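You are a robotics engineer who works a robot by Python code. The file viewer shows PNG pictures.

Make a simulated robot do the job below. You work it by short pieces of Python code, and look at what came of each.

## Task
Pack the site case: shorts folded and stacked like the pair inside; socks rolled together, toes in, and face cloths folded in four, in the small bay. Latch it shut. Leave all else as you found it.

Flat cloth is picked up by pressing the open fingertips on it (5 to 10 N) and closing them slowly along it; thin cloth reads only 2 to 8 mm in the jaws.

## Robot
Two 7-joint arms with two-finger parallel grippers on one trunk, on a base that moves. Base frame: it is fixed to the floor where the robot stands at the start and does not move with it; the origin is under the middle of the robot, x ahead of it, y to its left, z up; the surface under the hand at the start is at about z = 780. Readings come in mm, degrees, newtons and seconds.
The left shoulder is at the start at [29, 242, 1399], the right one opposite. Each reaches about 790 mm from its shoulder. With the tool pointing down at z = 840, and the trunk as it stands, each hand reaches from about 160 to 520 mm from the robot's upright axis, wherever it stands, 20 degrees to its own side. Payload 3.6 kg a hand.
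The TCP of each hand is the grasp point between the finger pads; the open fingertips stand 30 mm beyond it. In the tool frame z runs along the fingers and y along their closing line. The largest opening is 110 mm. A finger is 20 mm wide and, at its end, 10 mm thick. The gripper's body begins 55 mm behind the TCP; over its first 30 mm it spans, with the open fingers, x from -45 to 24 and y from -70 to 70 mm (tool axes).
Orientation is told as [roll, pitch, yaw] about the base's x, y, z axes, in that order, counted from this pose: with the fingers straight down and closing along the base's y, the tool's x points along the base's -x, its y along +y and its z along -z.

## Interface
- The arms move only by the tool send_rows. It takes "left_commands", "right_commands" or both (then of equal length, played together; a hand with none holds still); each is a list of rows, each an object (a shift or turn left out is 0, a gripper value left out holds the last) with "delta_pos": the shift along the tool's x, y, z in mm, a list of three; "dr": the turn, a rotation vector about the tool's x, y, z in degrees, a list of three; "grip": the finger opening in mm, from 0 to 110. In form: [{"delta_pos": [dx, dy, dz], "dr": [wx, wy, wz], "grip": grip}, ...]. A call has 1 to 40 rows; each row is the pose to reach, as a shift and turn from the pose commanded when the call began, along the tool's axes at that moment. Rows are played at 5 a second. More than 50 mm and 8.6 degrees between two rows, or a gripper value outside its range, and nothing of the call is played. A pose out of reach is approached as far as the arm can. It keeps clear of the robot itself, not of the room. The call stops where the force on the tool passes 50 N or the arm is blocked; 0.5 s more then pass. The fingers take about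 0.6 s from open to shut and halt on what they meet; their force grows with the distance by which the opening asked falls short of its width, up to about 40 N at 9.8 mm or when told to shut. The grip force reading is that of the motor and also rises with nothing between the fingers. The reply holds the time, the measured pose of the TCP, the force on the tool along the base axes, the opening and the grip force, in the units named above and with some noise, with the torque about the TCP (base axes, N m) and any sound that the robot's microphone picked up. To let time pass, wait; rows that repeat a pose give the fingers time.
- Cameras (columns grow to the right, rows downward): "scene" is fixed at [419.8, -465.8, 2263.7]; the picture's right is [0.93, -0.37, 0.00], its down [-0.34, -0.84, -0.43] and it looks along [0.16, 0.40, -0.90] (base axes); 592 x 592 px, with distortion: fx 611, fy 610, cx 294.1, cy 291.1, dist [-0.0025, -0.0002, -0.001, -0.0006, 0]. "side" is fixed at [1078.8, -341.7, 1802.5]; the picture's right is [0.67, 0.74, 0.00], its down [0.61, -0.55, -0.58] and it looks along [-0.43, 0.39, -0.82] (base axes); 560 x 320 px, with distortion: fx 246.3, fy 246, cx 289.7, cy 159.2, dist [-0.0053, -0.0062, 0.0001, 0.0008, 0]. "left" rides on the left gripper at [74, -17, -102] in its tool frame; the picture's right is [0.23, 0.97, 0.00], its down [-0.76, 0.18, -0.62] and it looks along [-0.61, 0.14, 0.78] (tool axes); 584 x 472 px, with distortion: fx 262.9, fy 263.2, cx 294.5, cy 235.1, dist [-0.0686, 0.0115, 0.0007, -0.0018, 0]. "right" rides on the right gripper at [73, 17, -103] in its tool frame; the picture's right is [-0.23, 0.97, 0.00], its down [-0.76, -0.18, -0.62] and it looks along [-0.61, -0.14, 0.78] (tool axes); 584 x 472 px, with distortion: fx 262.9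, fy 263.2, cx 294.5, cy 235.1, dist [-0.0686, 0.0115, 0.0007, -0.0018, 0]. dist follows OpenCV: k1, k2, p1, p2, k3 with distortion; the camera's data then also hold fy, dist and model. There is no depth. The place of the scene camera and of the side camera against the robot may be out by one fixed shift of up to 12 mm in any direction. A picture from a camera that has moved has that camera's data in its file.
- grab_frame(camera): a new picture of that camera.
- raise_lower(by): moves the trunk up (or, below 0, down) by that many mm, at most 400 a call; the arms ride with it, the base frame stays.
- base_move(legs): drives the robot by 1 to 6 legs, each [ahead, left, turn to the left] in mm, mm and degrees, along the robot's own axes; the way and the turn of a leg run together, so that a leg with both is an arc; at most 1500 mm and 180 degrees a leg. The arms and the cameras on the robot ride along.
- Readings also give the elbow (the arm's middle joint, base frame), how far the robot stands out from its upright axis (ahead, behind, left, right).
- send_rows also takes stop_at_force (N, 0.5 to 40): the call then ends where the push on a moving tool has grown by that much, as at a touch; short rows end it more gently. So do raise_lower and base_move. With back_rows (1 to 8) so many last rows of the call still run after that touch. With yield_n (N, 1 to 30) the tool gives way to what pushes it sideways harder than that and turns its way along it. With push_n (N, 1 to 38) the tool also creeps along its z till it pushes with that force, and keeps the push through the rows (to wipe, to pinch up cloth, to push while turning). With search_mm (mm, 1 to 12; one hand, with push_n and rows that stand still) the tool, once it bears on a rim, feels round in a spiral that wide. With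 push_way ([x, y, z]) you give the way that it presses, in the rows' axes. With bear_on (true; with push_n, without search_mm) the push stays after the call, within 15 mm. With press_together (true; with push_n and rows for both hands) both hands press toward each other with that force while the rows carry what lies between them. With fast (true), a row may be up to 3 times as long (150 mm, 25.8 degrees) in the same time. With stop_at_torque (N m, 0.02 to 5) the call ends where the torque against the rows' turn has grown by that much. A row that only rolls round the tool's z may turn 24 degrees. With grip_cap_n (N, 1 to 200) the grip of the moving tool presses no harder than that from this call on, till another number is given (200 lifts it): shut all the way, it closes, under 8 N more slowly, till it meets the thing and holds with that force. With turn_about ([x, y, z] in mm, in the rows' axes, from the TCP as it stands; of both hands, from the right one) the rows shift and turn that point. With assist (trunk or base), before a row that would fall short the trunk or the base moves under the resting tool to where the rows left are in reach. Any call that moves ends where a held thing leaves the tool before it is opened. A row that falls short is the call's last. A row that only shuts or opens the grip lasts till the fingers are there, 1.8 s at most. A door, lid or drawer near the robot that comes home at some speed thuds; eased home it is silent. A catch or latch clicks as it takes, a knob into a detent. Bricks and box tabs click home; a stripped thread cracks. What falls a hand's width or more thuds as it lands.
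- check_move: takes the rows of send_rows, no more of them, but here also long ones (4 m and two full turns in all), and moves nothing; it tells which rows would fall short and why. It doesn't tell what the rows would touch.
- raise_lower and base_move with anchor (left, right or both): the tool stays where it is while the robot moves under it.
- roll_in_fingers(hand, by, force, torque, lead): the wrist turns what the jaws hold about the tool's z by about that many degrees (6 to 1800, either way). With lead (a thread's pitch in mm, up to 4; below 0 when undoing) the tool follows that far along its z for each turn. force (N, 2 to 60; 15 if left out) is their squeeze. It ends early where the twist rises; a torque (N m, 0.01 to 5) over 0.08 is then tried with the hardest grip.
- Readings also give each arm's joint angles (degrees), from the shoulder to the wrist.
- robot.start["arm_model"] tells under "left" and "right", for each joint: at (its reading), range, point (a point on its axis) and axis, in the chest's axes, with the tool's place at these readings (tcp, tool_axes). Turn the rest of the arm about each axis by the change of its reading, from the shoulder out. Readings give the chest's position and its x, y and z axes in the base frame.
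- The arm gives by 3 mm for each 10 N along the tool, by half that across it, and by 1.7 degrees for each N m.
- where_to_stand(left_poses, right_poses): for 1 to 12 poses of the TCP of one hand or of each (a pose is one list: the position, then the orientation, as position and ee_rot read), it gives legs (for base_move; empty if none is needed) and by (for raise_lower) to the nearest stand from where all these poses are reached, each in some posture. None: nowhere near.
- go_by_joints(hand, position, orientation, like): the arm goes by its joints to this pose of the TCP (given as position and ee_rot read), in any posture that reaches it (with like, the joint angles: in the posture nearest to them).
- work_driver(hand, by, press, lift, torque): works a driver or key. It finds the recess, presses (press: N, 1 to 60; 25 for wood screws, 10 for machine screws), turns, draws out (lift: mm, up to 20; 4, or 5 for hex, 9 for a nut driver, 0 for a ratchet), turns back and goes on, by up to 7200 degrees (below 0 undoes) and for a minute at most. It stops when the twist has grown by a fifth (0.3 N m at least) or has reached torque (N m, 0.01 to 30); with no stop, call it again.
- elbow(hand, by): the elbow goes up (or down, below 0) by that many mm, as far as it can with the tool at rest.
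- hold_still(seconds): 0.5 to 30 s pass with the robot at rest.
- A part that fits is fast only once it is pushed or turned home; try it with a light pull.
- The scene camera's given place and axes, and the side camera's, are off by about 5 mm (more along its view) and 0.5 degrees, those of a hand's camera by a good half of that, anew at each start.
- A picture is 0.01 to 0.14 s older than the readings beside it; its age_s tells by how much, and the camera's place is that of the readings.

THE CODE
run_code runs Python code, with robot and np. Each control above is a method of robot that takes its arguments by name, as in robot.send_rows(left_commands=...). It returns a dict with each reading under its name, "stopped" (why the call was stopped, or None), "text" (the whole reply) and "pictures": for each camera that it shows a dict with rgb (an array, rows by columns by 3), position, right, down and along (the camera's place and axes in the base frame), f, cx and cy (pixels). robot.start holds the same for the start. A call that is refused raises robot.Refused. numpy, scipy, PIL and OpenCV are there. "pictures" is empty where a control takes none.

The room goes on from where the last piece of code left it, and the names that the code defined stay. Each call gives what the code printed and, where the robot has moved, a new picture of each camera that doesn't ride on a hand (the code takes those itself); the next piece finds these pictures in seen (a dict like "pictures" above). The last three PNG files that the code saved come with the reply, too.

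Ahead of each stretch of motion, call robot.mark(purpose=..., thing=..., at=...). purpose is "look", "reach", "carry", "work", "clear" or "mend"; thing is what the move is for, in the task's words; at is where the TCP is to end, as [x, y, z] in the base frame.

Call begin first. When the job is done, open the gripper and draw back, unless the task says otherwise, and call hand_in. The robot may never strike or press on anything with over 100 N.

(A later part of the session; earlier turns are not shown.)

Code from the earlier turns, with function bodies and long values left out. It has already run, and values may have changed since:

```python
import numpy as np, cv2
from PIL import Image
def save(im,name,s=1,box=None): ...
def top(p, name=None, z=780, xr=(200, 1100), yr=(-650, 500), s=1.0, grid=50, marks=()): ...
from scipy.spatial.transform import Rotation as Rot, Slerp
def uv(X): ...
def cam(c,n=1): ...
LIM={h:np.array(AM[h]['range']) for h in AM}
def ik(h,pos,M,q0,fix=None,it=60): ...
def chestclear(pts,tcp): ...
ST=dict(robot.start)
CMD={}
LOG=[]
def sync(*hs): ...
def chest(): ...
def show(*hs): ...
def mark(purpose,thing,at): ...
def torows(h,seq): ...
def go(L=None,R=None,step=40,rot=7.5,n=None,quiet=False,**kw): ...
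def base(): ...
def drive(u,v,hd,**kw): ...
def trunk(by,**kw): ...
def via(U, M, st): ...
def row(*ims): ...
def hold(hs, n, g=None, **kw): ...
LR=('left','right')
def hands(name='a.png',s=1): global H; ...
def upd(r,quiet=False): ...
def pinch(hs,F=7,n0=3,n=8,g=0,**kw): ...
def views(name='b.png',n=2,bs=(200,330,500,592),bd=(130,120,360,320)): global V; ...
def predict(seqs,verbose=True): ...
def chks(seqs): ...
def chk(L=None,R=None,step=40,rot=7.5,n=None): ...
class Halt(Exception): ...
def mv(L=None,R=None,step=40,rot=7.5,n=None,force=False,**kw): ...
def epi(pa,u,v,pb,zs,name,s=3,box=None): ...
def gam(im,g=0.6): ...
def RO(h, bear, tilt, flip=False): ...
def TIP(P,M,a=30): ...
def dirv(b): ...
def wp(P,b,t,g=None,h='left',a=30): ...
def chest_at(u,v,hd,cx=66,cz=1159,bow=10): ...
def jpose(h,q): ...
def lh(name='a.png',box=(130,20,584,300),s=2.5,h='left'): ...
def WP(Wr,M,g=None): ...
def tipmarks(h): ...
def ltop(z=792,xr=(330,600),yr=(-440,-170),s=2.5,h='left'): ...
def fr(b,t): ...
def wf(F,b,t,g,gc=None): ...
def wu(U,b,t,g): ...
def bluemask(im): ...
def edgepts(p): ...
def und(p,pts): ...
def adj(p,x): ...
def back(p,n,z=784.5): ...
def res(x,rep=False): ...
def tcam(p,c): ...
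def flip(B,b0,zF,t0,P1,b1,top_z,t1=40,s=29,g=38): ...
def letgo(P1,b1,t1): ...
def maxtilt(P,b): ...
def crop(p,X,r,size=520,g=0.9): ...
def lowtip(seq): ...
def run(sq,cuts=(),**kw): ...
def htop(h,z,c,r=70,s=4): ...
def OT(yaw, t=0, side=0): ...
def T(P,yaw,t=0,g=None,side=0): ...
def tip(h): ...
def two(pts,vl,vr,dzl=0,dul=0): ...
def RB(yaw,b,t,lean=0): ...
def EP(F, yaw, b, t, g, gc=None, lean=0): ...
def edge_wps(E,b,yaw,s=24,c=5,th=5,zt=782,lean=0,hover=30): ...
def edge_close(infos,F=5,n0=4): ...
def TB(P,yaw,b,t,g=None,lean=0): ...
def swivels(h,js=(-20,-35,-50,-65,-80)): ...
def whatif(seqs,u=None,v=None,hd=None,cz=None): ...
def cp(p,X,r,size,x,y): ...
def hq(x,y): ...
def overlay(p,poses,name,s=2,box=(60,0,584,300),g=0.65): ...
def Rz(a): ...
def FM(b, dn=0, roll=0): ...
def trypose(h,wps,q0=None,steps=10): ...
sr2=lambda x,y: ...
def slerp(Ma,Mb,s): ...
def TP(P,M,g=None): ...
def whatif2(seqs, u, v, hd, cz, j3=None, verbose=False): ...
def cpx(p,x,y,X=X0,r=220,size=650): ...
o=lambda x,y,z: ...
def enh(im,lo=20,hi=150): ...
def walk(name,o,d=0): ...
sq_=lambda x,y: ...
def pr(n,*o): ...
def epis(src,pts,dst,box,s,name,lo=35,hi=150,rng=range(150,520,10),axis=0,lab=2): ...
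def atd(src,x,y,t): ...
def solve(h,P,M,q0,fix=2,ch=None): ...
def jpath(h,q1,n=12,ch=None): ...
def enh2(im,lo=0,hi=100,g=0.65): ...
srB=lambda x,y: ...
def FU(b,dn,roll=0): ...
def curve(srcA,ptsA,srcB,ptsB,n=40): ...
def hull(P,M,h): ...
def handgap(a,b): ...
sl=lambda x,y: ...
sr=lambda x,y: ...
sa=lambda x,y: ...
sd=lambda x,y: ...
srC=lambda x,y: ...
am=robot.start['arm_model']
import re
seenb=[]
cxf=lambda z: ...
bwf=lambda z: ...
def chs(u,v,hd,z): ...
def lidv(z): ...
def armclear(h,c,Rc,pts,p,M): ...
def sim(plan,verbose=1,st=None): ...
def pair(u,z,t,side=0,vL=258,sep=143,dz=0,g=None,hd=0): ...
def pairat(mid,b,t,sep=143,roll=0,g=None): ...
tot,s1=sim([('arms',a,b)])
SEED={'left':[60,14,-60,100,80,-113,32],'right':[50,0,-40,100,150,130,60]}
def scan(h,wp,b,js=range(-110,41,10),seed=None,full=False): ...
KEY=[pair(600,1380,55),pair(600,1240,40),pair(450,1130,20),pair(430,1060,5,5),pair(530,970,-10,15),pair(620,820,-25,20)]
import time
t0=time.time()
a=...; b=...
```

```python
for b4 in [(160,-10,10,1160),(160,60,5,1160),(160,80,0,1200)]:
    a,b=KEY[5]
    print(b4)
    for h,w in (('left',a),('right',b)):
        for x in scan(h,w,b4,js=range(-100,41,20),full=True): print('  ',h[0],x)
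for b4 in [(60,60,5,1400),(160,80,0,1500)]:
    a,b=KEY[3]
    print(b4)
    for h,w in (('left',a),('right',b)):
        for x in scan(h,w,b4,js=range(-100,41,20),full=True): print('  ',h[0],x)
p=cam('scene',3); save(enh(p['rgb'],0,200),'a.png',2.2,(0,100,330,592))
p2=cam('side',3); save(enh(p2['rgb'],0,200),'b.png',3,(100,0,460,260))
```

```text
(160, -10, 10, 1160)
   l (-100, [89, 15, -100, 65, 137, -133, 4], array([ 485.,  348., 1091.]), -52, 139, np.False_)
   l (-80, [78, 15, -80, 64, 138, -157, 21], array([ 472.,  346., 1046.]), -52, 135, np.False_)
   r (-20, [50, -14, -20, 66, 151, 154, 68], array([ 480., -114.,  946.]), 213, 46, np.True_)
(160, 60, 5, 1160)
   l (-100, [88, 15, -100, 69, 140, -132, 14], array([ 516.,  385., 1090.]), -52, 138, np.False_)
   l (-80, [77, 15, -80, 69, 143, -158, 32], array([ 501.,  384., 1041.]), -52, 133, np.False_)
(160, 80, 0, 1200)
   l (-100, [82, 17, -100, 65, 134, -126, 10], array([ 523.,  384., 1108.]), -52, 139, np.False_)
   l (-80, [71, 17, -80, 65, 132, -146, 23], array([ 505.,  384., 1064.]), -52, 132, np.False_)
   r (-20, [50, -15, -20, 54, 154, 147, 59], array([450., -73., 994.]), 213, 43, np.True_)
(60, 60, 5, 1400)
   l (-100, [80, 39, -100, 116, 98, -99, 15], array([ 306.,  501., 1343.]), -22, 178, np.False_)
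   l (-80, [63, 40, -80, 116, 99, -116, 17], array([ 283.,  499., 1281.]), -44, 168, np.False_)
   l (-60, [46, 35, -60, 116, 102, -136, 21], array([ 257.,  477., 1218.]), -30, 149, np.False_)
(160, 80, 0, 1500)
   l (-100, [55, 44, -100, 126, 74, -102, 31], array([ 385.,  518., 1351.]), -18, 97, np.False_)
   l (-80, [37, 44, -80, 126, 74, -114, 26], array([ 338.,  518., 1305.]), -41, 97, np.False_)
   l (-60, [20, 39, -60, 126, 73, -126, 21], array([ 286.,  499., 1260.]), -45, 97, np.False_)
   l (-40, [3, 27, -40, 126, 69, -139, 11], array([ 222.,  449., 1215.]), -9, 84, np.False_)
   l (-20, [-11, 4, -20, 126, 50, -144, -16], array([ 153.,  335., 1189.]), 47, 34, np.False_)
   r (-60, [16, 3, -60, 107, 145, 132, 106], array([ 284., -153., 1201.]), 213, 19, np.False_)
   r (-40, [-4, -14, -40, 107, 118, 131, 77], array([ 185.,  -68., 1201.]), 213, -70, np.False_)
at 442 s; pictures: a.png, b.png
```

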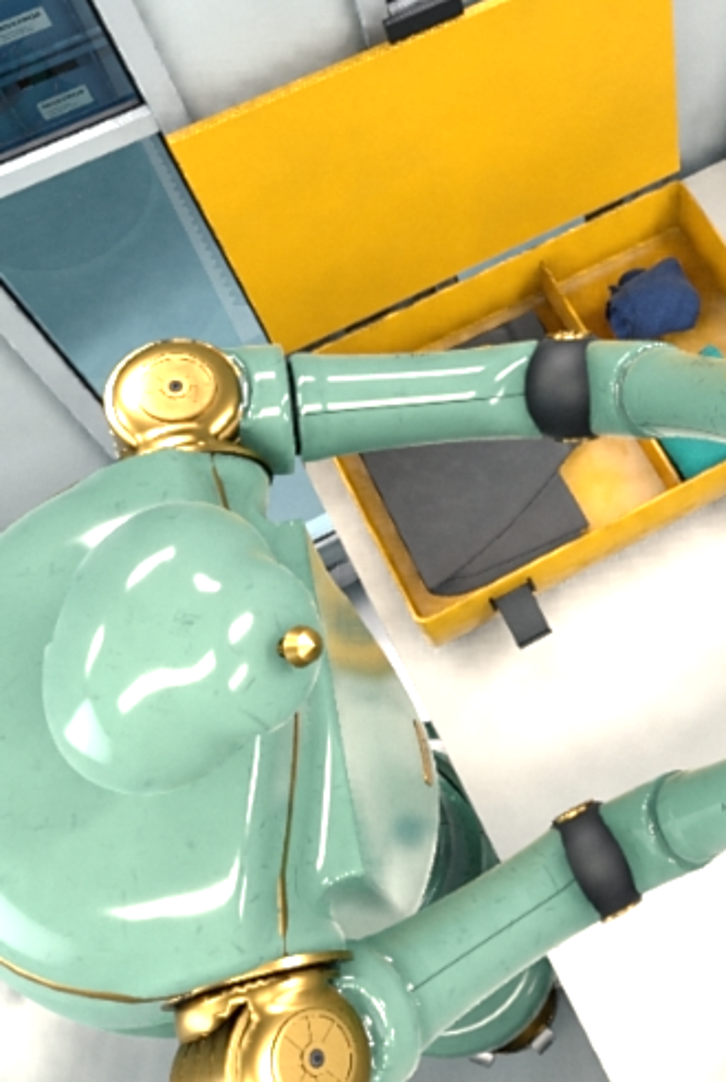

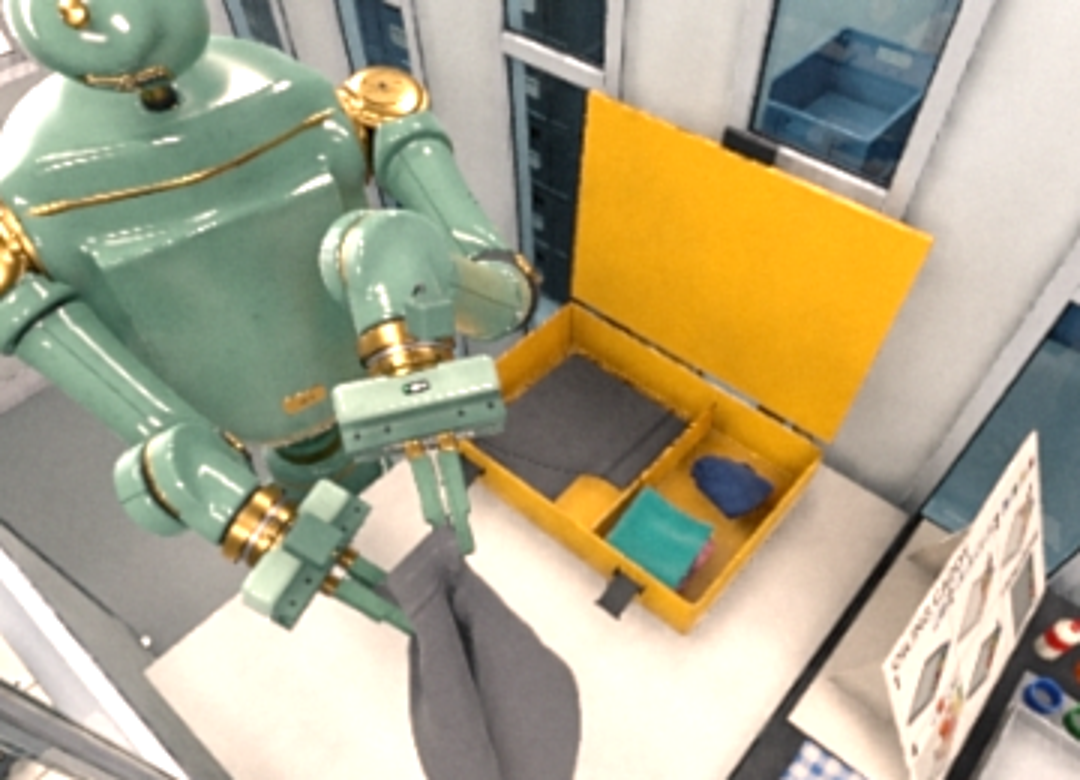

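```python
B0=np.array(base()); print(B0)
def SL(s,l,z,B=None):
    B=B0 if B is None else B
    return np.array([B[0],B[1],0])+Rz(B[2])@np.array([s,l,z],float)
def pr2(s,z,t,l=-15,sep=143,g=None,B=None):
    B=B0 if B is None else B
    return pairat(SL(s,l,z,B),B[2],t,sep,g=g)
f=lambda l:'%d..%d'%(l[0],l[-1]) if l else '-'
for key in [(630,1320,60),(620,1240,55),(480,1120,40),(400,1050,25),(330,1020,10),(400,1020,10),(480,950,0),(520,815,-10),(560,815,-15),(600,815,0)]:
    a,b=pr2(*key); s=''
    for cz in (1160,1230,1304,1400):
        b4=tuple(B0)+(cz,)
        l=[x[0] for x in scan('left',a,b4)]; r_=[x[0] for x in scan('right',b,b4)]
        s+=' | %d L %s R %s'%(cz,f(l),f(r_))
    print(key,s)
```

```text
[ 157.10288459 -163.09253095  -13.9       ]
(630, 1320, 60)  | 1160 L -110..-20 R -40..-10 | 1230 L -110..-20 R -40..-20 | 1304 L -110..-20 R -40..-20 | 1400 L -110..-20 R -50..-20
(620, 1240, 55)  | 1160 L -110..-20 R -40..-30 | 1230 L -110..-20 R -40..-20 | 1304 L -110..-20 R -40..-20 | 1400 L -110..-30 R -50..-20
(480, 1120, 40)  | 1160 L -110..-70 R - | 1230 L -110..-70 R - | 1304 L -110..-50 R -50..-50 | 1400 L -110..-40 R -50..-40
(400, 1050, 25)  | 1160 L -110..-70 R - | 1230 L -110..-80 R - | 1304 L -110..-70 R - | 1400 L -110..-40 R -50..-40
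(330, 1020, 10)  | 1160 L -110..-70 R - | 1230 L -110..-70 R - | 1304 L -110..-80 R - | 1400 L -110..-50 R -50..-40
(400, 1020, 10)  | 1160 L -110..-70 R - | 1230 L -110..-70 R - | 1304 L -110..-60 R - | 1400 L -110..-40 R -50..-30
(480, 950, 0)  | 1160 L -110..-60 R - | 1230 L -110..-50 R - | 1304 L -110..-30 R -40..-30 | 1400 L -110..-30 R -30..-30
(520, 815, -10)  | 1160 L -110..-40 R -40..-40 | 1230 L -110..-10 R -30..-10 | 1304 L - R -10..10 | 1400 L - R -
(560, 815, -15)  | 1160 L -110..-10 R -30..-10 | 1230 L - R - | 1304 L - R - | 1400 L - R -
(600, 815, 0)  | 1160 L -110..-10 R -30..-10 | 1230 L -110..-10 R -20..0 | 1304 L - R - | 1400 L - R -
at 442 s; pictures: none, as the robot has not moved
```

```python
def A(*k,**kw): return ('arms',)+tuple(pr2(*k,**kw))
Bb=SL(-130,0,0); B1=np.array([Bb[0],Bb[1],B0[2]])
for j in (-80,-100):
    plan=[('ride',None,None,None,1400),('j3','left',j),A(630,1320,60),A(610,1235,52),A(480,1120,35),A(380,1020,15),('ride',B1[0],B1[1],None,None),('ride',B0[0],B0[1],None,None),
          A(470,985,0),('anchor',None,None,None,1300),A(500,950,-3),('anchor',None,None,None,1200),A(590,815,-5)]
    tot,s1=sim(plan); print(tot); print()
```

```text
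ride l [ 805. -335. 1461.] elb [ 539.  -37. 1363.] q [80, -2, -36, 74, 50, -94, -127] e 0 lid 276 cc 104 case 335
ride r [ 769. -360. 1334.] elb [ 385. -369. 1224.] q [50, -18, 2, 94, 160, 100, 127] e 0 lid 665 cc 37 case 361
j3 l [ 805. -335. 1461.] elb [ 548.   35. 1474.] q [104, 13, -80, 74, 72, -70, -110] e 0 lid 276 cc 104 case 426
arms l [ 782. -260. 1320.] elb [ 554.   61. 1349.] q [80, 18, -70, 95, 56, -102, 8] e 0 lid 256 cc 134 case 412
arms r [ 748. -398. 1320.] elb [ 387. -480. 1239.] q [56, 5, -35, 98, 145, 110, 90] e 0 lid 683 cc 45 case 430
arms l [ 763. -255. 1235.] elb [ 546.   67. 1315.] q [74, 19, -72, 95, 56, -101, 10] e 0 lid 246 cc 139 case 378
arms r [ 728. -394. 1235.] elb [ 361. -480. 1204.] q [48, 6, -36, 99, 146, 111, 91] e 0 lid 673 cc 89 case 491
arms l [ 637. -224. 1120.] elb [ 523.   93. 1259.] q [62, 23, -76, 112, 69, -117, 27] e 0 lid 218 cc 135 case 322
arms r [ 602. -362. 1120.] elb [ 298. -505. 1156.] q [35, 14, -45, 115, 142, 131, 91] e 0 lid 648 cc 90 case 431
arms l [ 540. -200. 1020.] elb [ 497.  103. 1218.] q [53, 24, -80, 112, 78, -116, 30] e 0 lid 203 cc 128 case 281
arms r [ 505. -338. 1020.] elb [ 249. -505. 1128.] q [25, 17, -48, 115, 146, 138, 92] e 0 lid 636 cc 92 case 367
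ride l [ 413. -168. 1020.] elb [ 371.  134. 1218.] q [53, 24, -80, 112, 78, -116, 30] e 0 lid 172 cc 128 case 272
ride r [ 379. -307. 1020.] elb [ 123. -474. 1128.] q [25, 17, -48, 115, 146, 138, 92] e 0 lid 605 cc 92 case 346
ride l [ 540. -200. 1020.] elb [ 497.  103. 1218.] q [53, 24, -80, 112, 78, -116, 30] e 0 lid 176 cc 128 case 274
ride r [ 505. -338. 1020.] elb [ 249. -505. 1128.] q [25, 17, -48, 115, 146, 138, 92] e 0 lid 609 cc 92 case 348
arms l [ 627. -221.  985.] elb [ 509.   42. 1232.] q [57, 13, -73, 74, 90, -106, 1] e 0 lid 225 cc 109 case 276
arms r [ 593. -360.  985.] elb [ 325. -464. 1163.] q [38, 5, -39, 77, 159, 130, 80] e 0 lid 650 cc 73 case 369
anch l [ 627. -221.  985.] elb [ 549.   57. 1179.] q [69, 17, -73, 88, 107, -121, 17] e 0 lid 244 cc 111 case 242
anch r [ 593. -360.  985.] elb [ 367. -512. 1105.] q [51, 12, -47, 91, 161, 152, 79] e 0 lid 664 cc 77 case 370
arms l [ 656. -228.  950.] elb [ 541.   29. 1166.] q [67, 12, -71, 73, 103, -117, 5] e 0 lid 247 cc 118 case 229
arms r [ 622. -367.  950.] elb [ 375. -484. 1102.] q [51, 7, -43, 76, 162, 143, 76] e 0 lid 666 cc 92 case 357
anch l [ 656. -228.  950.] elb [ 586.   43. 1122.] q [82, 16, -72, 86, 122, -129, 22] e 0 lid 240 cc 122 case 185
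anch r [ 622. -367.  950.] elb [ 420. -530. 1056.] q [67, 14, -50, 89, 164, 164, 73] e 1 lid 668 cc 97 case 356
arms l [ 743. -250.  815.] elb [ 548.  -66. 1085.] q [74, -5, -63, 31, 90, -106, -24] e 0 lid 244 cc 90 case 138
arms r [ 709. -389.  815.] elb [ 441. -429. 1047.] q [64, -7, -28, 39, 160, 120, 72] e 0 lid 669 cc 80 case 320
{'err': 1, 'lid': 172, 'cc': 37, 'q2': -18, 'wall': 134, 'rw': -530, 'case': 138, 'lim': 0}

ride l [ 805. -335. 1461.] elb [ 539.  -37. 1363.] q [80, -2, -36, 74, 50, -94, -127] e 0 lid 276 cc 104 case 335
ride r [ 769. -360. 1334.] elb [ 385. -369. 1224.] q [50, -18, 2, 94, 160, 100, 127] e 0 lid 665 cc 37 case 361
j3 l [ 805. -335. 1461.] elb [ 530.   39. 1528.] q [117, 13, -100, 74, 79, -57, -106] e 0 lid 276 cc 104 case 426
arms l [ 782. -260. 1320.] elb [ 555.   73. 1440.] q [99, 21, -95, 95, 64, -89, 20] e 0 lid 263 cc 124 case 475
arms r [ 748. -398. 1320.] elb [ 387. -480. 1239.] q [56, 5, -35, 98, 145, 110, 90] e 0 lid 683 cc 45 case 430
arms l [ 763. -255. 1235.] elb [ 558.   72. 1406.] q [93, 21, -98, 95, 64, -87, 22] e 0 lid 260 cc 149 case 442
arms r [ 728. -394. 1235.] elb [ 361. -480. 1204.] q [48, 6, -36, 99, 146, 111, 91] e 0 lid 673 cc 89 case 491
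arms l [ 637. -224. 1120.] elb [ 556.   86. 1367.] q [86, 23, -103, 112, 73, -96, 37] e 0 lid 238 cc 151 case 359
arms r [ 602. -362. 1120.] elb [ 298. -505. 1156.] q [35, 14, -45, 115, 142, 131, 91] e 0 lid 648 cc 90 case 431
arms l [ 540. -200. 1020.] elb [ 546.   84. 1317.] q [77, 22, -107, 112, 80, -92, 36] e 0 lid 230 cc 142 case 285
arms r [ 505. -338. 1020.] elb [ 249. -505. 1128.] q [25, 17, -48, 115, 146, 138, 92] e 0 lid 636 cc 92 case 367
ride l [ 413. -168. 1020.] elb [ 420.  115. 1317.] q [77, 22, -107, 112, 80, -92, 36] e 0 lid 199 cc 142 case 272
ride r [ 379. -307. 1020.] elb [ 123. -474. 1128.] q [25, 17, -48, 115, 146, 138, 92] e 0 lid 605 cc 92 case 346
ride l [ 540. -200. 1020.] elb [ 546.   84. 1317.] q [77, 22, -107, 112, 80, -92, 36] e 0 lid 202 cc 142 case 274
ride r [ 505. -338. 1020.] elb [ 249. -505. 1128.] q [25, 17, -48, 115, 146, 138, 92] e 0 lid 609 cc 92 case 348
arms l [ 627. -221.  985.] elb [ 542.   38. 1303.] q [74, 14, -101, 74, 102, -85, -2] e 0 lid 242 cc 127 case 276
arms r [ 593. -360.  985.] elb [ 325. -464. 1163.] q [38, 5, -39, 77, 159, 130, 80] e 0 lid 650 cc 73 case 369
anch l [ 627. -221.  985.] elb [ 570.   57. 1263.] q [88, 18, -99, 88, 113, -94, 9] e 0 lid 243 cc 130 case 276
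anch r [ 593. -360.  985.] elb [ 367. -512. 1105.] q [51, 12, -47, 91, 161, 152, 79] e 0 lid 664 cc 77 case 370
arms l [ 656. -228.  950.] elb [ 565.   31. 1237.] q [83, 14, -98, 73, 114, -94, -2] e 0 lid 247 cc 133 case 253
arms r [ 622. -367.  950.] elb [ 375. -484. 1102.] q [51, 7, -43, 76, 162, 143, 76] e 0 lid 666 cc 92 case 357
anch l [ 656. -228.  950.] elb [ 595.   48. 1198.] q [99, 18, -96, 86, 126, -103, 10] e 0 lid 242 cc 135 case 253
anch r [ 622. -367.  950.] elb [ 420. -530. 1056.] q [67, 14, -50, 89, 164, 164, 73] e 1 lid 668 cc 97 case 356
arms l [ 743. -250.  815.] elb [ 559.  -62. 1110.] q [82, -3, -92, 31, 114, -95, -26] e 0 lid 245 cc 96 case 169
arms r [ 709. -389.  815.] elb [ 441. -429. 1047.] q [64, -7, -28, 39, 160, 120, 72] e 0 lid 669 cc 80 case 320
{'err': 1, 'lid': 199, 'cc': 37, 'q2': -18, 'wall': 115, 'rw': -530, 'case': 169, 'lim': 0}
at 442 s; pictures: none, as the robot has not moved
```

```python
mark('carry','shorts',SL(600,0,1350))
r=trunk(96)
r=robot.elbow(hand='left',by=110); upd(r); sync(); show()
PL0,ML0=tip('left'),CMD['left'][1]; PR0,MR0=tip('right'),CMD['right'][1]
a,b=pr2(630,1325,60,sep=136)
PL1=a[0]+30*a[1][:,2]; PR1=b[0]+30*b[1][:,2]
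Lw=[];Rw=[]
d0=PL0-PR0; d1=PL1-PR1
for s in (0.33,0.66,1):
    mid=(PL0+PR0)/2*(1-s)+(PL1+PR1)/2*s; d=d0*(1-s)+d1*s; d*=((1-s)*np.linalg.norm(d0)+s*136)/np.linalg.norm(d)
    Lw.append(TP(mid+d/2,slerp(ML0,a[1],s))); Rw.append(TP(mid-d/2,slerp(MR0,b[1],s)))
    print(s,(mid+d/2).round(),(mid-d/2).round(),handgap(Lw[-1],Rw[-1]))
print(chk(Lw,Rw,rot=6))
```

```text
stops so far : 1
chest [ 168. -165. 1400.] bow 1.4 [-514.0, 249.0]
L [ 782.  -320.5 1473.3] ypr [147. -64.   0.] F [-1.9 -0.2 -5.1] gap 3.0 gf 40.0 elb [ 550.   -4. 1396.] q [87, 5, -50, 74, 59, -88, -120]
R [ 743.9 -367.3 1347.5] ypr [18. 64. -0.] F [-0.5 -1.4  1.8] gap 6.1 gf 18.3 elb [ 385. -342. 1232.] q [50, -24, 7, 94, 155, 101, 121]
   stops so far : 1
L [ 781.2 -320.7 1473. ] ypr [147. -64.  -0.] F [-2.4 -0.4 -7.1] gap 3.0 gf 40.2 elb [ 539.   40. 1501.] q [110, 14, -90, 74, 76, -64, -108]
R [ 743.6 -367.3 1349.3] ypr [18. 64. -0.] F [ 0.2 -0.5  3.8] gap 6.1 gf 17.9 elb [ 385. -342. 1233.] q [50, -24, 7, 94, 155, 101, 121]
0.33 [ 800. -305. 1425.] [ 759. -378. 1323.] (47, np.int64(7), np.int64(6))
0.66 [ 793. -277. 1376.] [ 752. -394. 1324.] (61, np.int64(7), np.int64(6))
1 [ 781. -263. 1325.] [ 749. -395. 1325.] (46, np.int64(4), np.int64(8))
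  pred left 18 rows; elbow v 44.0 73.0 zmin 1400.0 q [91, 20, -83, 94, 61, -96, 15] err 0 []
  pred right 18 rows; elbow v -448.0 -349.0 zmin 1222.0 q [53, -1, -29, 97, 140, 111, 82] err 0 []
True
at 445 s; pictures: scene, side
```

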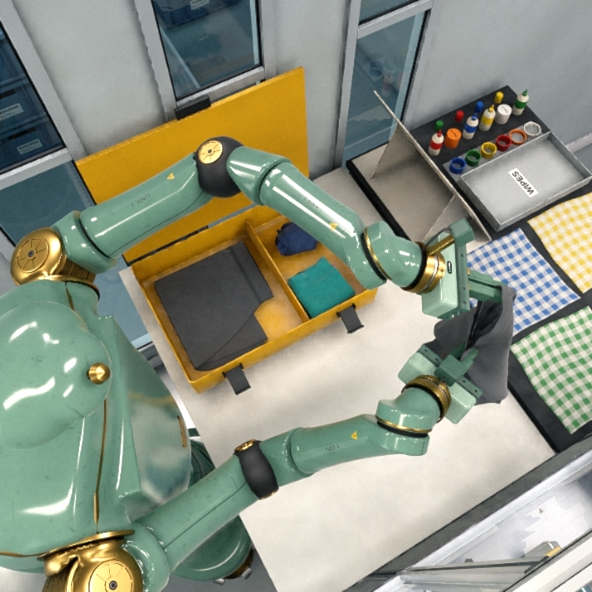

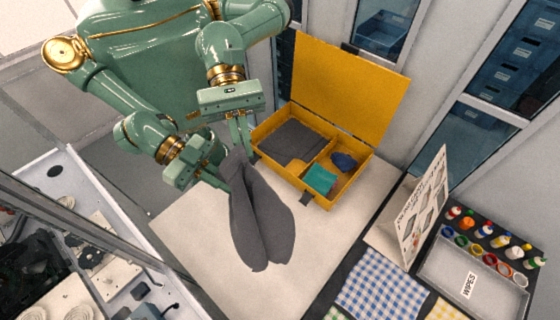

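```python
Lw=[];Rw=[]
for s,sep in ((0.33,129),(0.66,131),(1,136)):
    mid=(PL0+PR0)/2*(1-s)+(PL1+PR1)/2*s; d=d0*(1-s)+d1*s; d*=sep/np.linalg.norm(d)
    Lw.append(TP(mid+d/2,slerp(ML0,a[1],s),0)); Rw.append(TP(mid-d/2,slerp(MR0,b[1],s),0)); print(handgap(Lw[-1],Rw[-1]))
mark('work','shorts',Lw[-1][0])
r=mv(Lw,Rw,rot=5.5,grip_cap_n=200)
hands('h.png')
views('v.png',bs=(330,250,592,520),bd=(130,120,360,320))
```

```text
(44, np.int64(7), np.int64(6))
(58, np.int64(7), np.int64(6))
(46, np.int64(4), np.int64(8))
  pred left 21 rows; elbow v 44.0 72.0 zmin 1399.0 q [90, 20, -82, 94, 61, -96, 15] err 0 []
  pred right 21 rows; elbow v -448.0 -348.0 zmin 1223.0 q [53, -1, -29, 97, 140, 111, 82] err 0 []
   stops so far : 1
L [ 755.  -257.2 1342.1] ypr [-104.    0.   60.] F [-3.1 -2.1 -0.8] gap 3.0 gf 40.2 elb [ 557.   68. 1399.] q [90, 20, -82, 94, 61, -97, 15]
R [ 723.8 -388.6 1338.2] ypr [ 76.  -0. -60.] F [ 0.1  0.8 -2.3] gap 6.1 gf 18.3 elb [ 387. -456. 1233.] q [54, 0, -30, 97, 141, 111, 84]
at 453 s; pictures: scene, side, h.png, v.png
```

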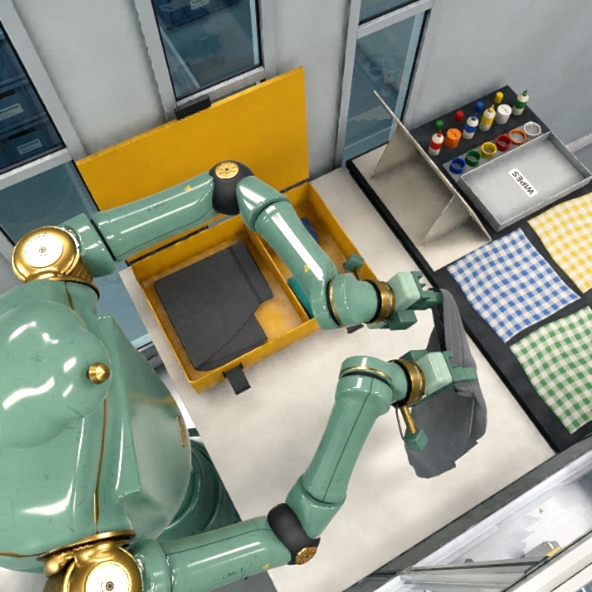

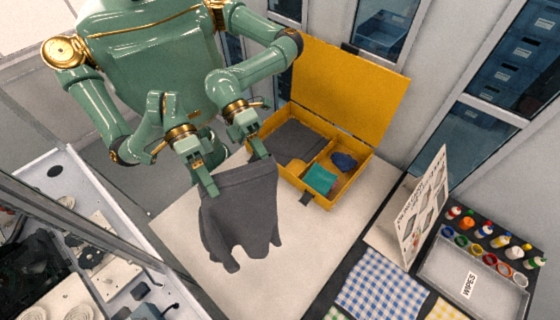

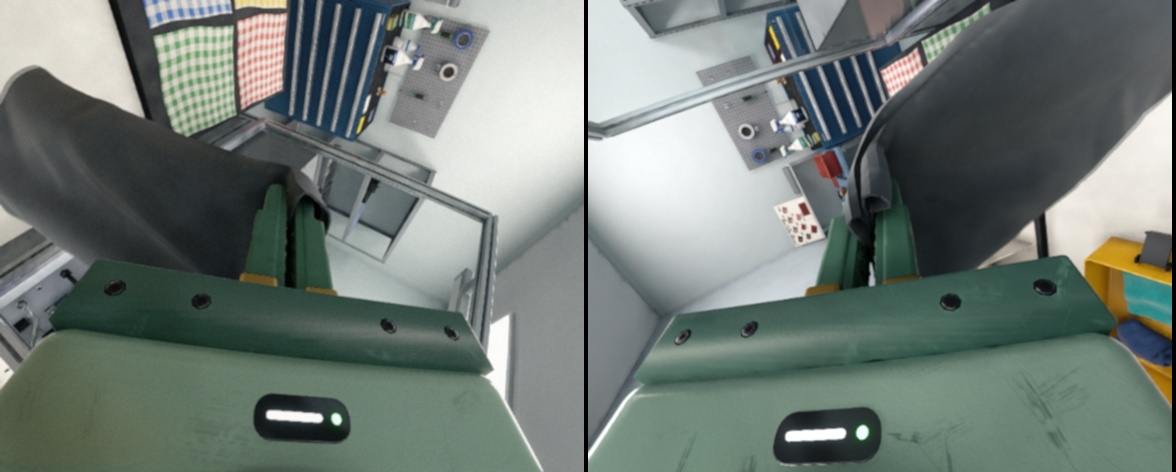

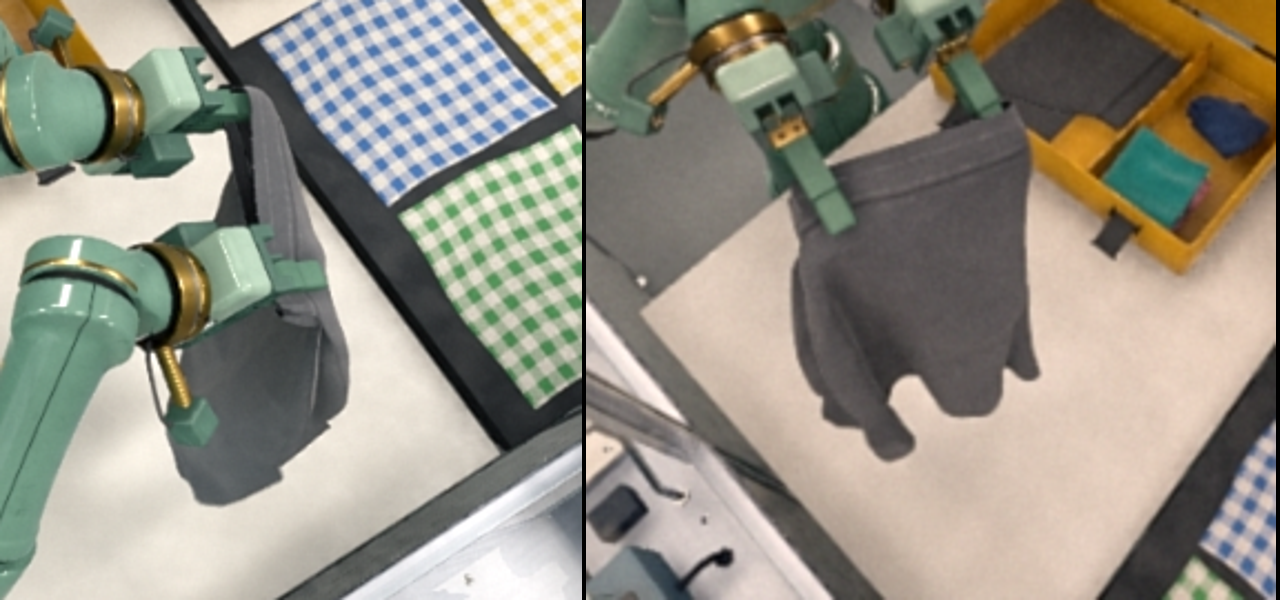

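```python
import time; time.sleep(2)
V={c:cam(c,4) for c in ('scene','side')}
C_=SL(640,-40,1080)
A_=crop(V['scene'],C_,260,700,1); B_=crop(V['side'],C_,300,700,1)
save(row(enh(A_,20,170),enh(B_,20,170)),'a.png')
H={c:cam(c,3) for c in LR}; save(row(enh(H['left']['rgb'],10,130),enh(H['right']['rgb'],10,130)),'h.png',1.3)
```

```text
at 453 s; pictures: a.png, h.png
```

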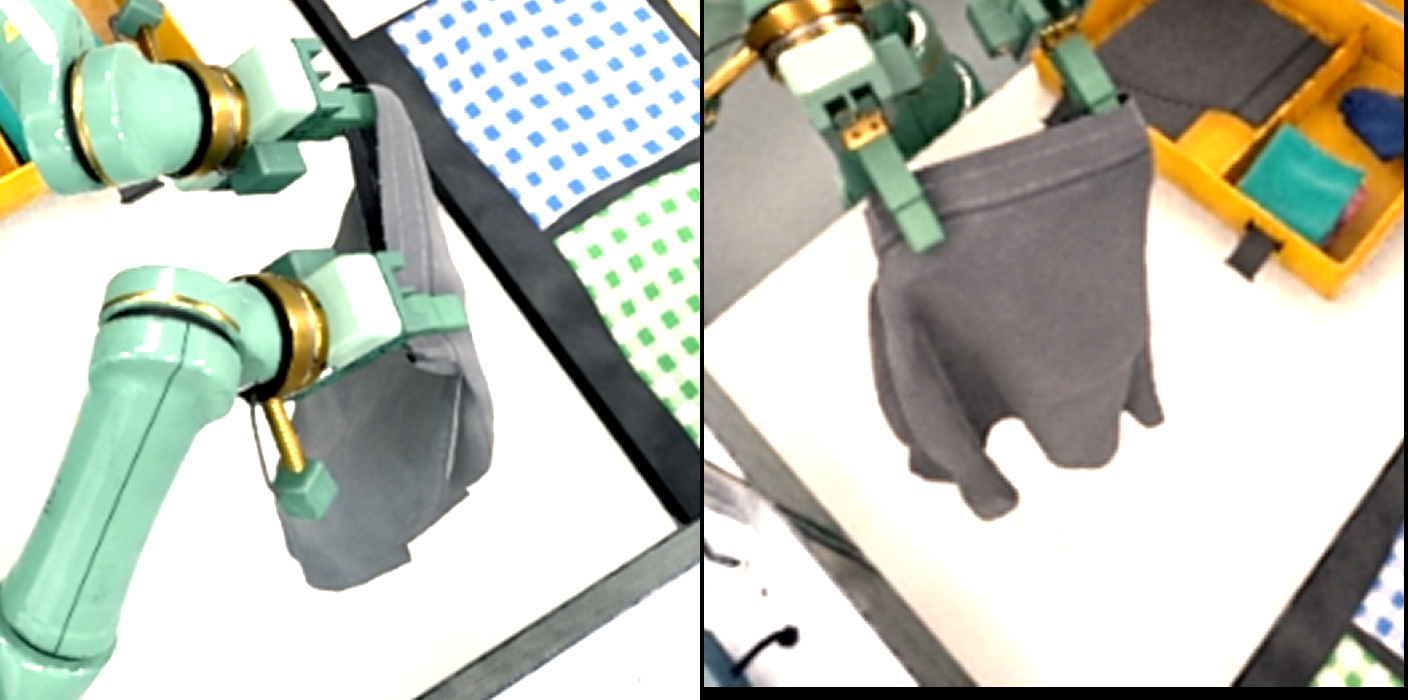

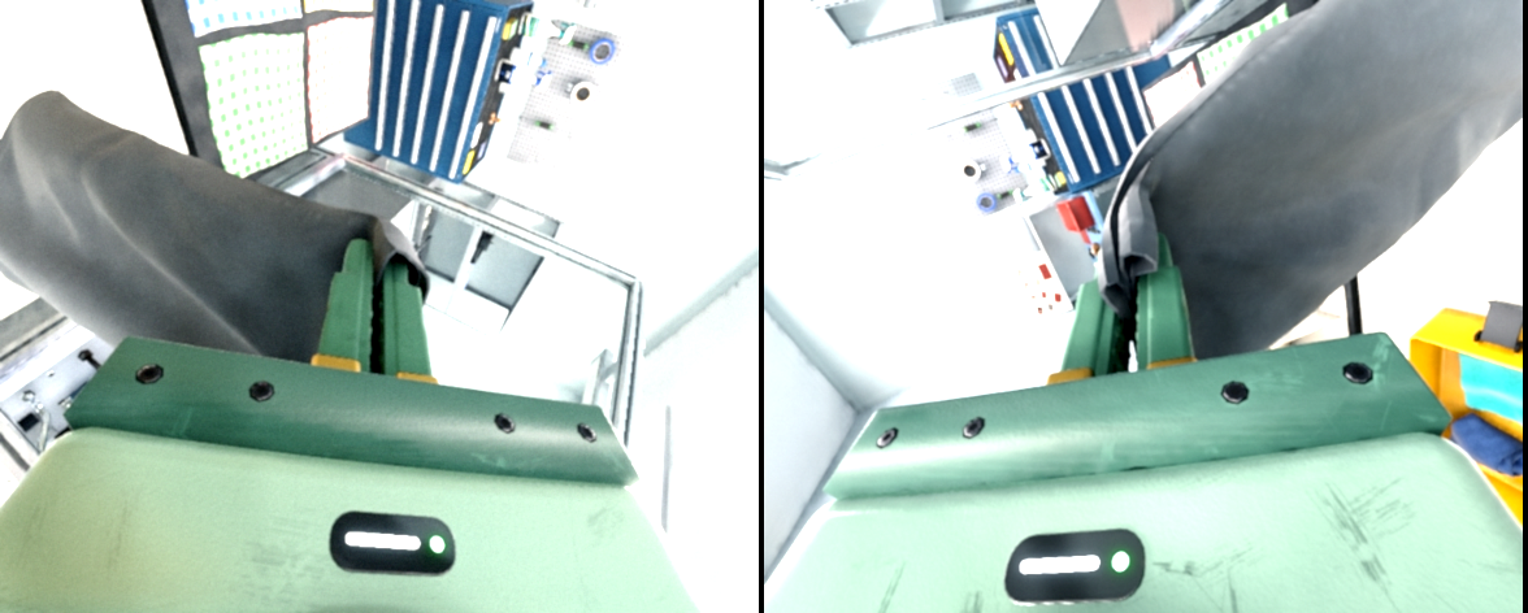

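```python
def hold(s,z,t,tilt=0,al=0,l=-15,sep=136,g=None,B=None,yaw=0):
    # tilt: turn about the cloth's normal (right hand further down the cloth); al: cloth's slope ahead from the vertical
    B=B0 if B is None else B
    Rb=Rz(B[2]+yaw); nrm=Rb@np.array([np.cos(np.radians(al)),0,np.sin(np.radians(al))])
    Q=Rot.from_rotvec(nrm*np.radians(tilt)).as_matrix()
    mid=SL(s,l,z,B); d=Q@Rb@np.array([0,1.,0])
    return TP(mid+d*sep/2,Q@Rb@OT(-90,t),g),TP(mid-d*sep/2,Q@Rb@OT(90,t),g)
a,b=hold(630,1285,50,13)
print((a[0]+30*a[1][:,2]).round(),(b[0]+30*b[1][:,2]).round(),handgap(a,b))
mark('work','shorts',a[0])
r=mv([a],[b],n=[6])
time.sleep(2)
def lk(C_,r1=260,r2=300,lo=20,hi=170,name='a.png',n=3):
    global V
    V={c:cam(c,n) for c in ('scene','side')}
    A_=crop(V['scene'],C_,r1,700,1); B_=crop(V['side'],C_,r2,700,1)
    save(row(enh(A_,lo,hi),enh(B_,lo,hi)),name)
C_=SL(640,-30,1020); lk(C_)
```

```text
[ 781. -265. 1300.] [ 749. -393. 1270.] (46, np.int64(3), np.int64(7))
  pred left 6 rows; elbow v 28.0 62.0 zmin 1401.0 q [92, 12, -85, 83, 73, -105, 7] err 0 []
  pred right 6 rows; elbow v -454.0 -445.0 zmin 1212.0 q [49, -2, -22, 95, 151, 108, 87] err 0 []
   stops so far : 1
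L [ 756.1 -264.4 1321.3] ypr [-104.  -13.   50.] F [-3.3 -3.5 -2.2] gap 3.0 gf 40.2 elb [ 555.   29. 1409.] q [92, 13, -84, 84, 73, -106, 7]
R [ 725.3 -392.3 1287.8] ypr [ 76.  13. -50.] F [ 0.8  1.8 -0.4] gap 6.1 gf 17.7 elb [ 373. -434. 1208.] q [48, -4, -20, 95, 148, 109, 84]
at 457 s; pictures: scene, side, a.png
```

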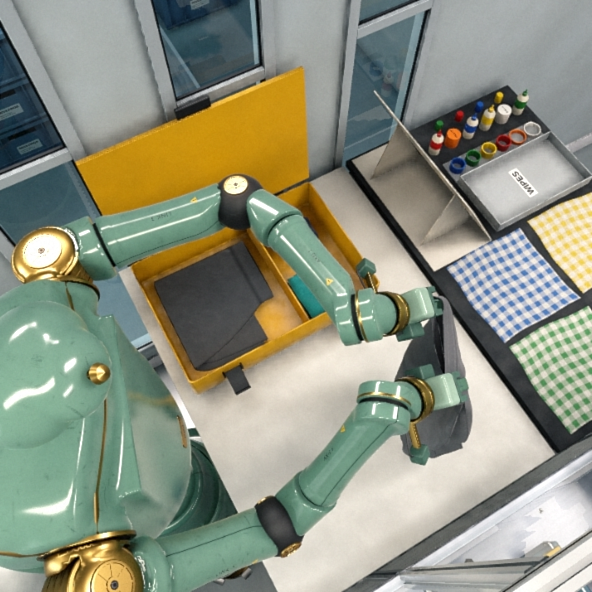

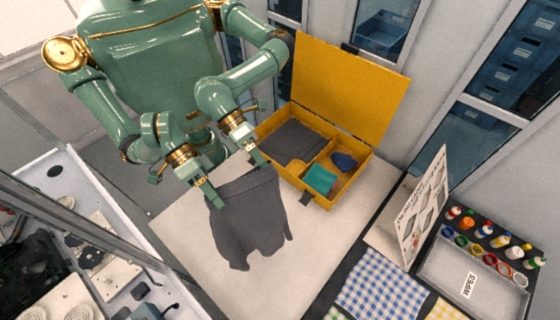

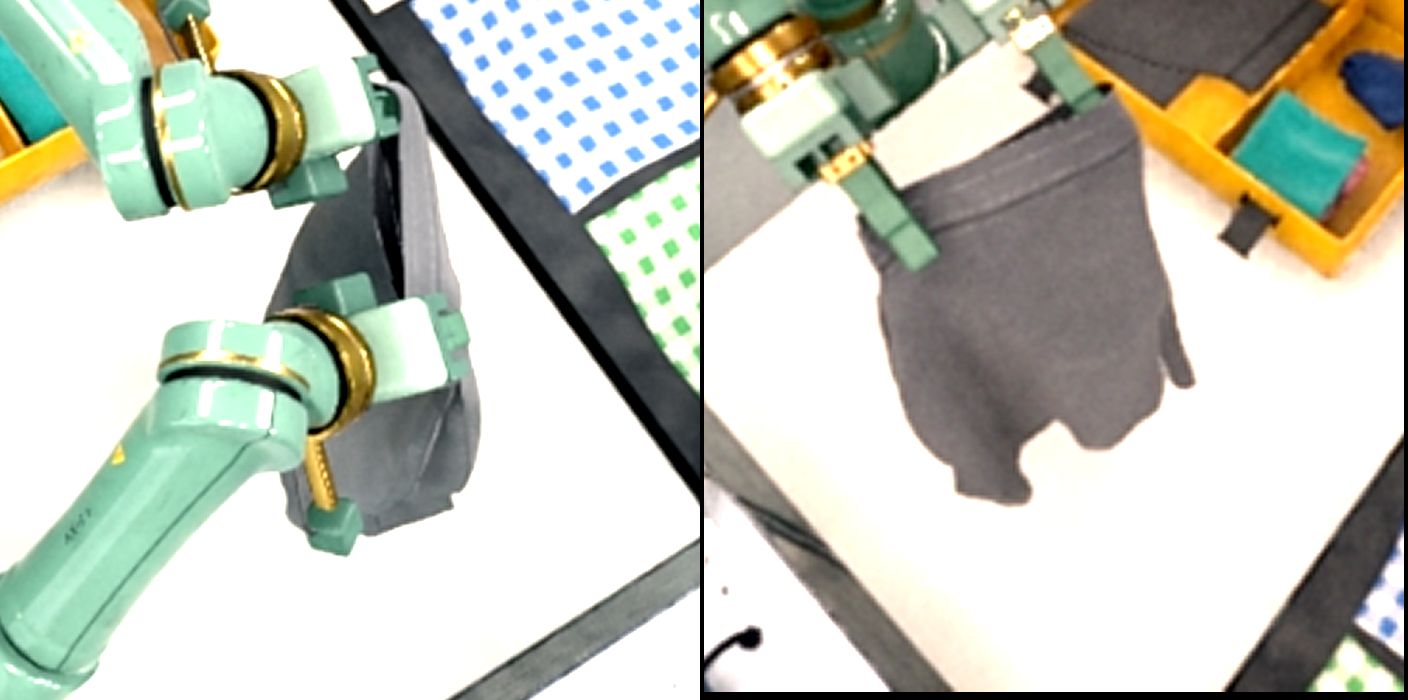

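```python
K=[hold(615,1232,46,13,0,sep=135),hold(545,1196,40,13,10,sep=135),hold(455,1135,30,13,22,sep=135),hold(385,1040,18,13,32,sep=135)]
Lw=[k[0] for k in K]; Rw=[k[1] for k in K]
print([handgap(*k)[0] for k in K])
mark('work','shorts',Lw[-1][0])
r=mv(Lw,Rw,step=22)
C_=SL(520,-20,850); lk(C_,260,330)
```

```text
[45, 45, 45, 45]
  pred left 18 rows; elbow v 28.0 39.0 zmin 1306.0 q [75, 14, -100, 109, 96, -121, 55] err 0 []
  pred right 18 rows; elbow v -471.0 -431.0 zmin 1102.0 q [13, 10, -30, 118, 153, 125, 78] err 0 []
   stops so far : 1
L [ 524.1 -209.1 1082.9] ypr [-97. -11.  19.] F [-1.  -1.1 -0.4] gap 3.0 gf 40.2 elb [ 544.   36. 1313.] q [76, 13, -102, 110, 96, -119, 55]
R [ 507.5 -341.5 1055.1] ypr [ 83.  11. -18.] F [ 0.4 -0.5 -0.7] gap 6.1 gf 17.5 elb [ 198. -437. 1096.] q [11, 5, -26, 118, 146, 129, 70]
at 461 s; pictures: scene, side, a.png
```

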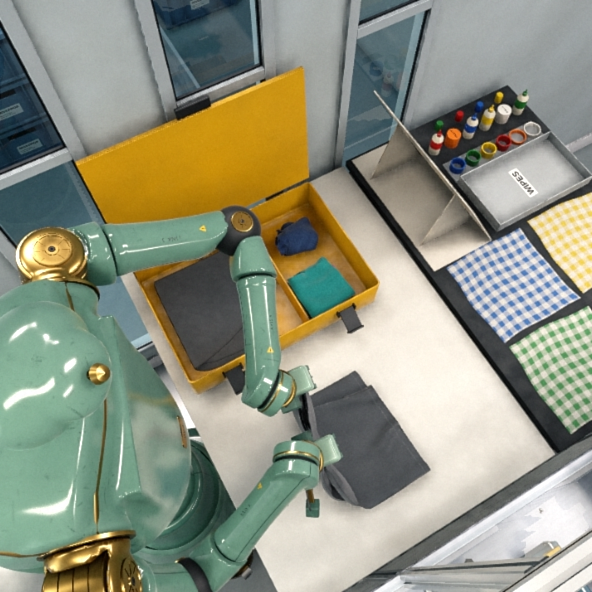

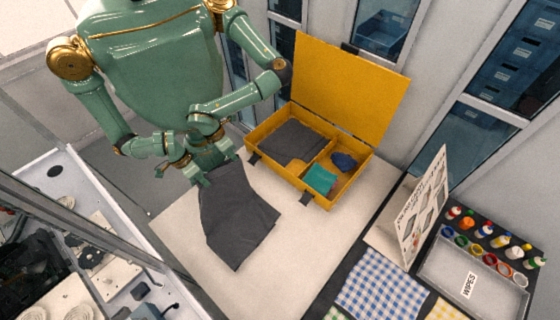

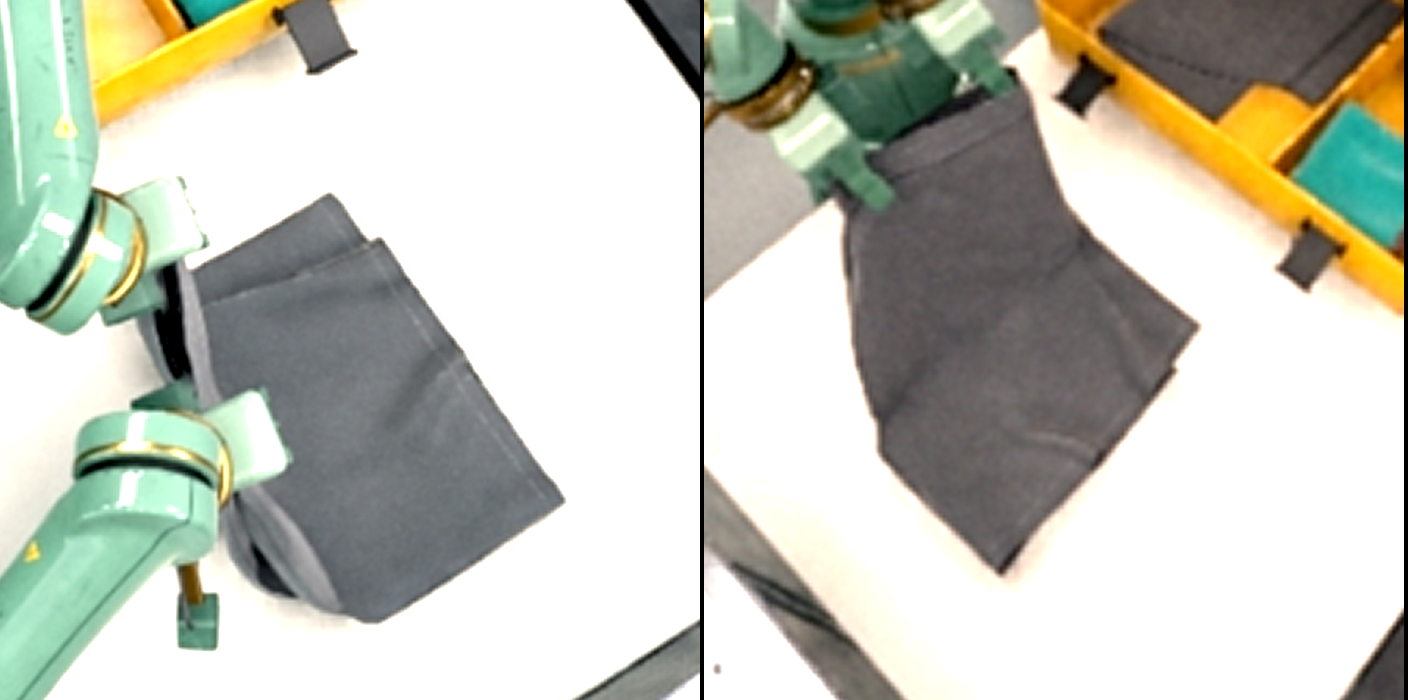

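```python
A_=top(V['scene'],None,788,(400,850),(-600,-100),1.5); B_=top(V['side'],None,788,(400,850),(-600,-100),1.5)
save(row(enh(A_,20,200),enh(B_,20,200)),'a.png')
H={c:cam(c,3) for c in LR}; save(row(enh(H['left']['rgb'],10,150),enh(H['right']['rgb'],10,150)),'h.png',1.3)
print(tip('left').round(),tip('right').round())
```

```text
[ 534. -205. 1055.] [ 518. -337. 1027.]
at 461 s; pictures: a.png, h.png
```

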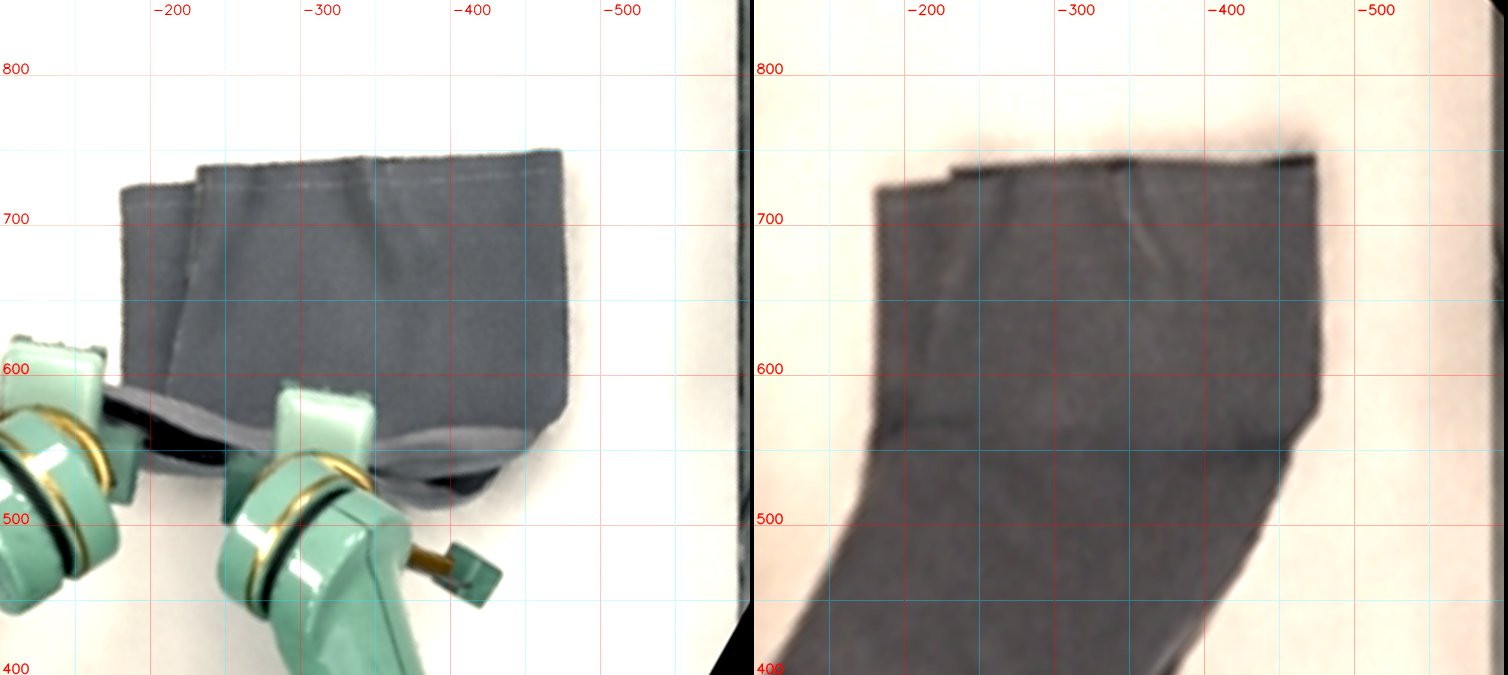

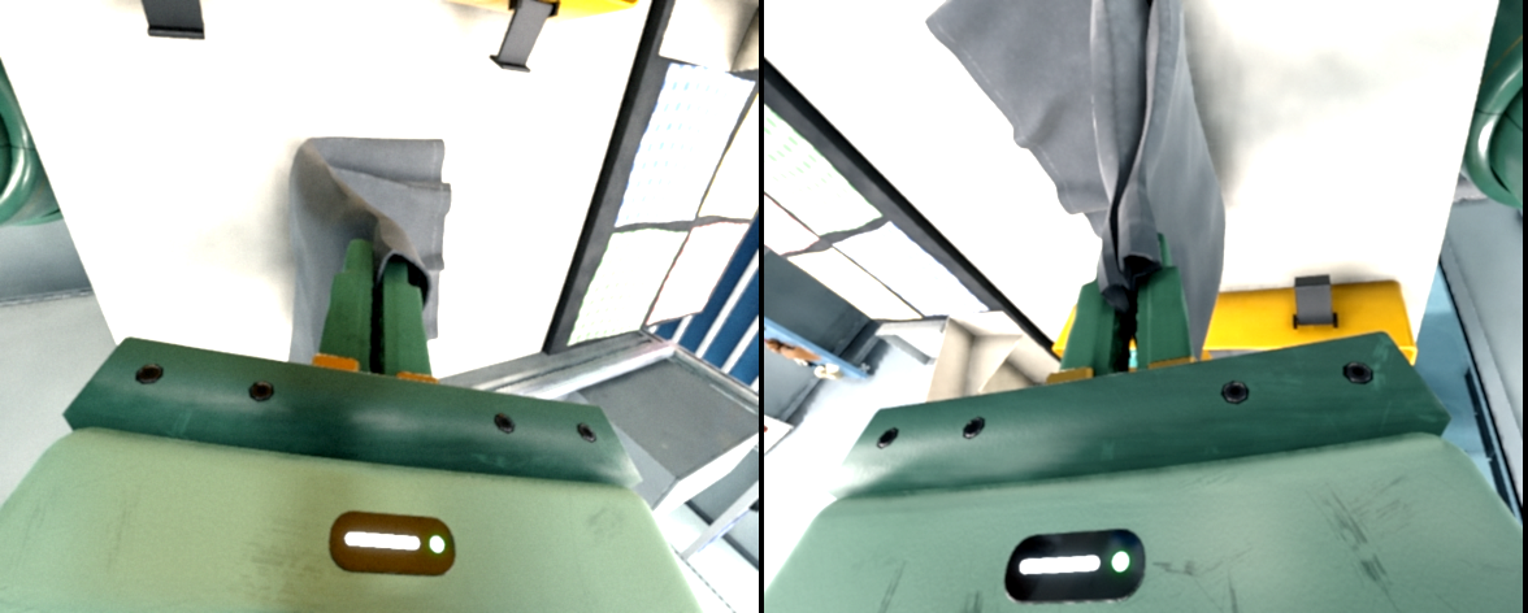

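```python
H['left']=cam('left',5); V['side']=cam('side',6)
a_=enh(H['left']['rgb'],30,170); 
A_=np.array(Image.fromarray(a_).crop((200,80,380,300)).resize((720,880),Image.BICUBIC))
B_=enh(crop(V['side'],[600,-230,830],170,880,1),50,125)
save(row(A_,B_),'a.png')
save(enh(top(H['left'],None,788,(480,800),(-380,-130),2.5),30,190),'b.png')
```

```text
at 461 s; pictures: a.png, b.png
```

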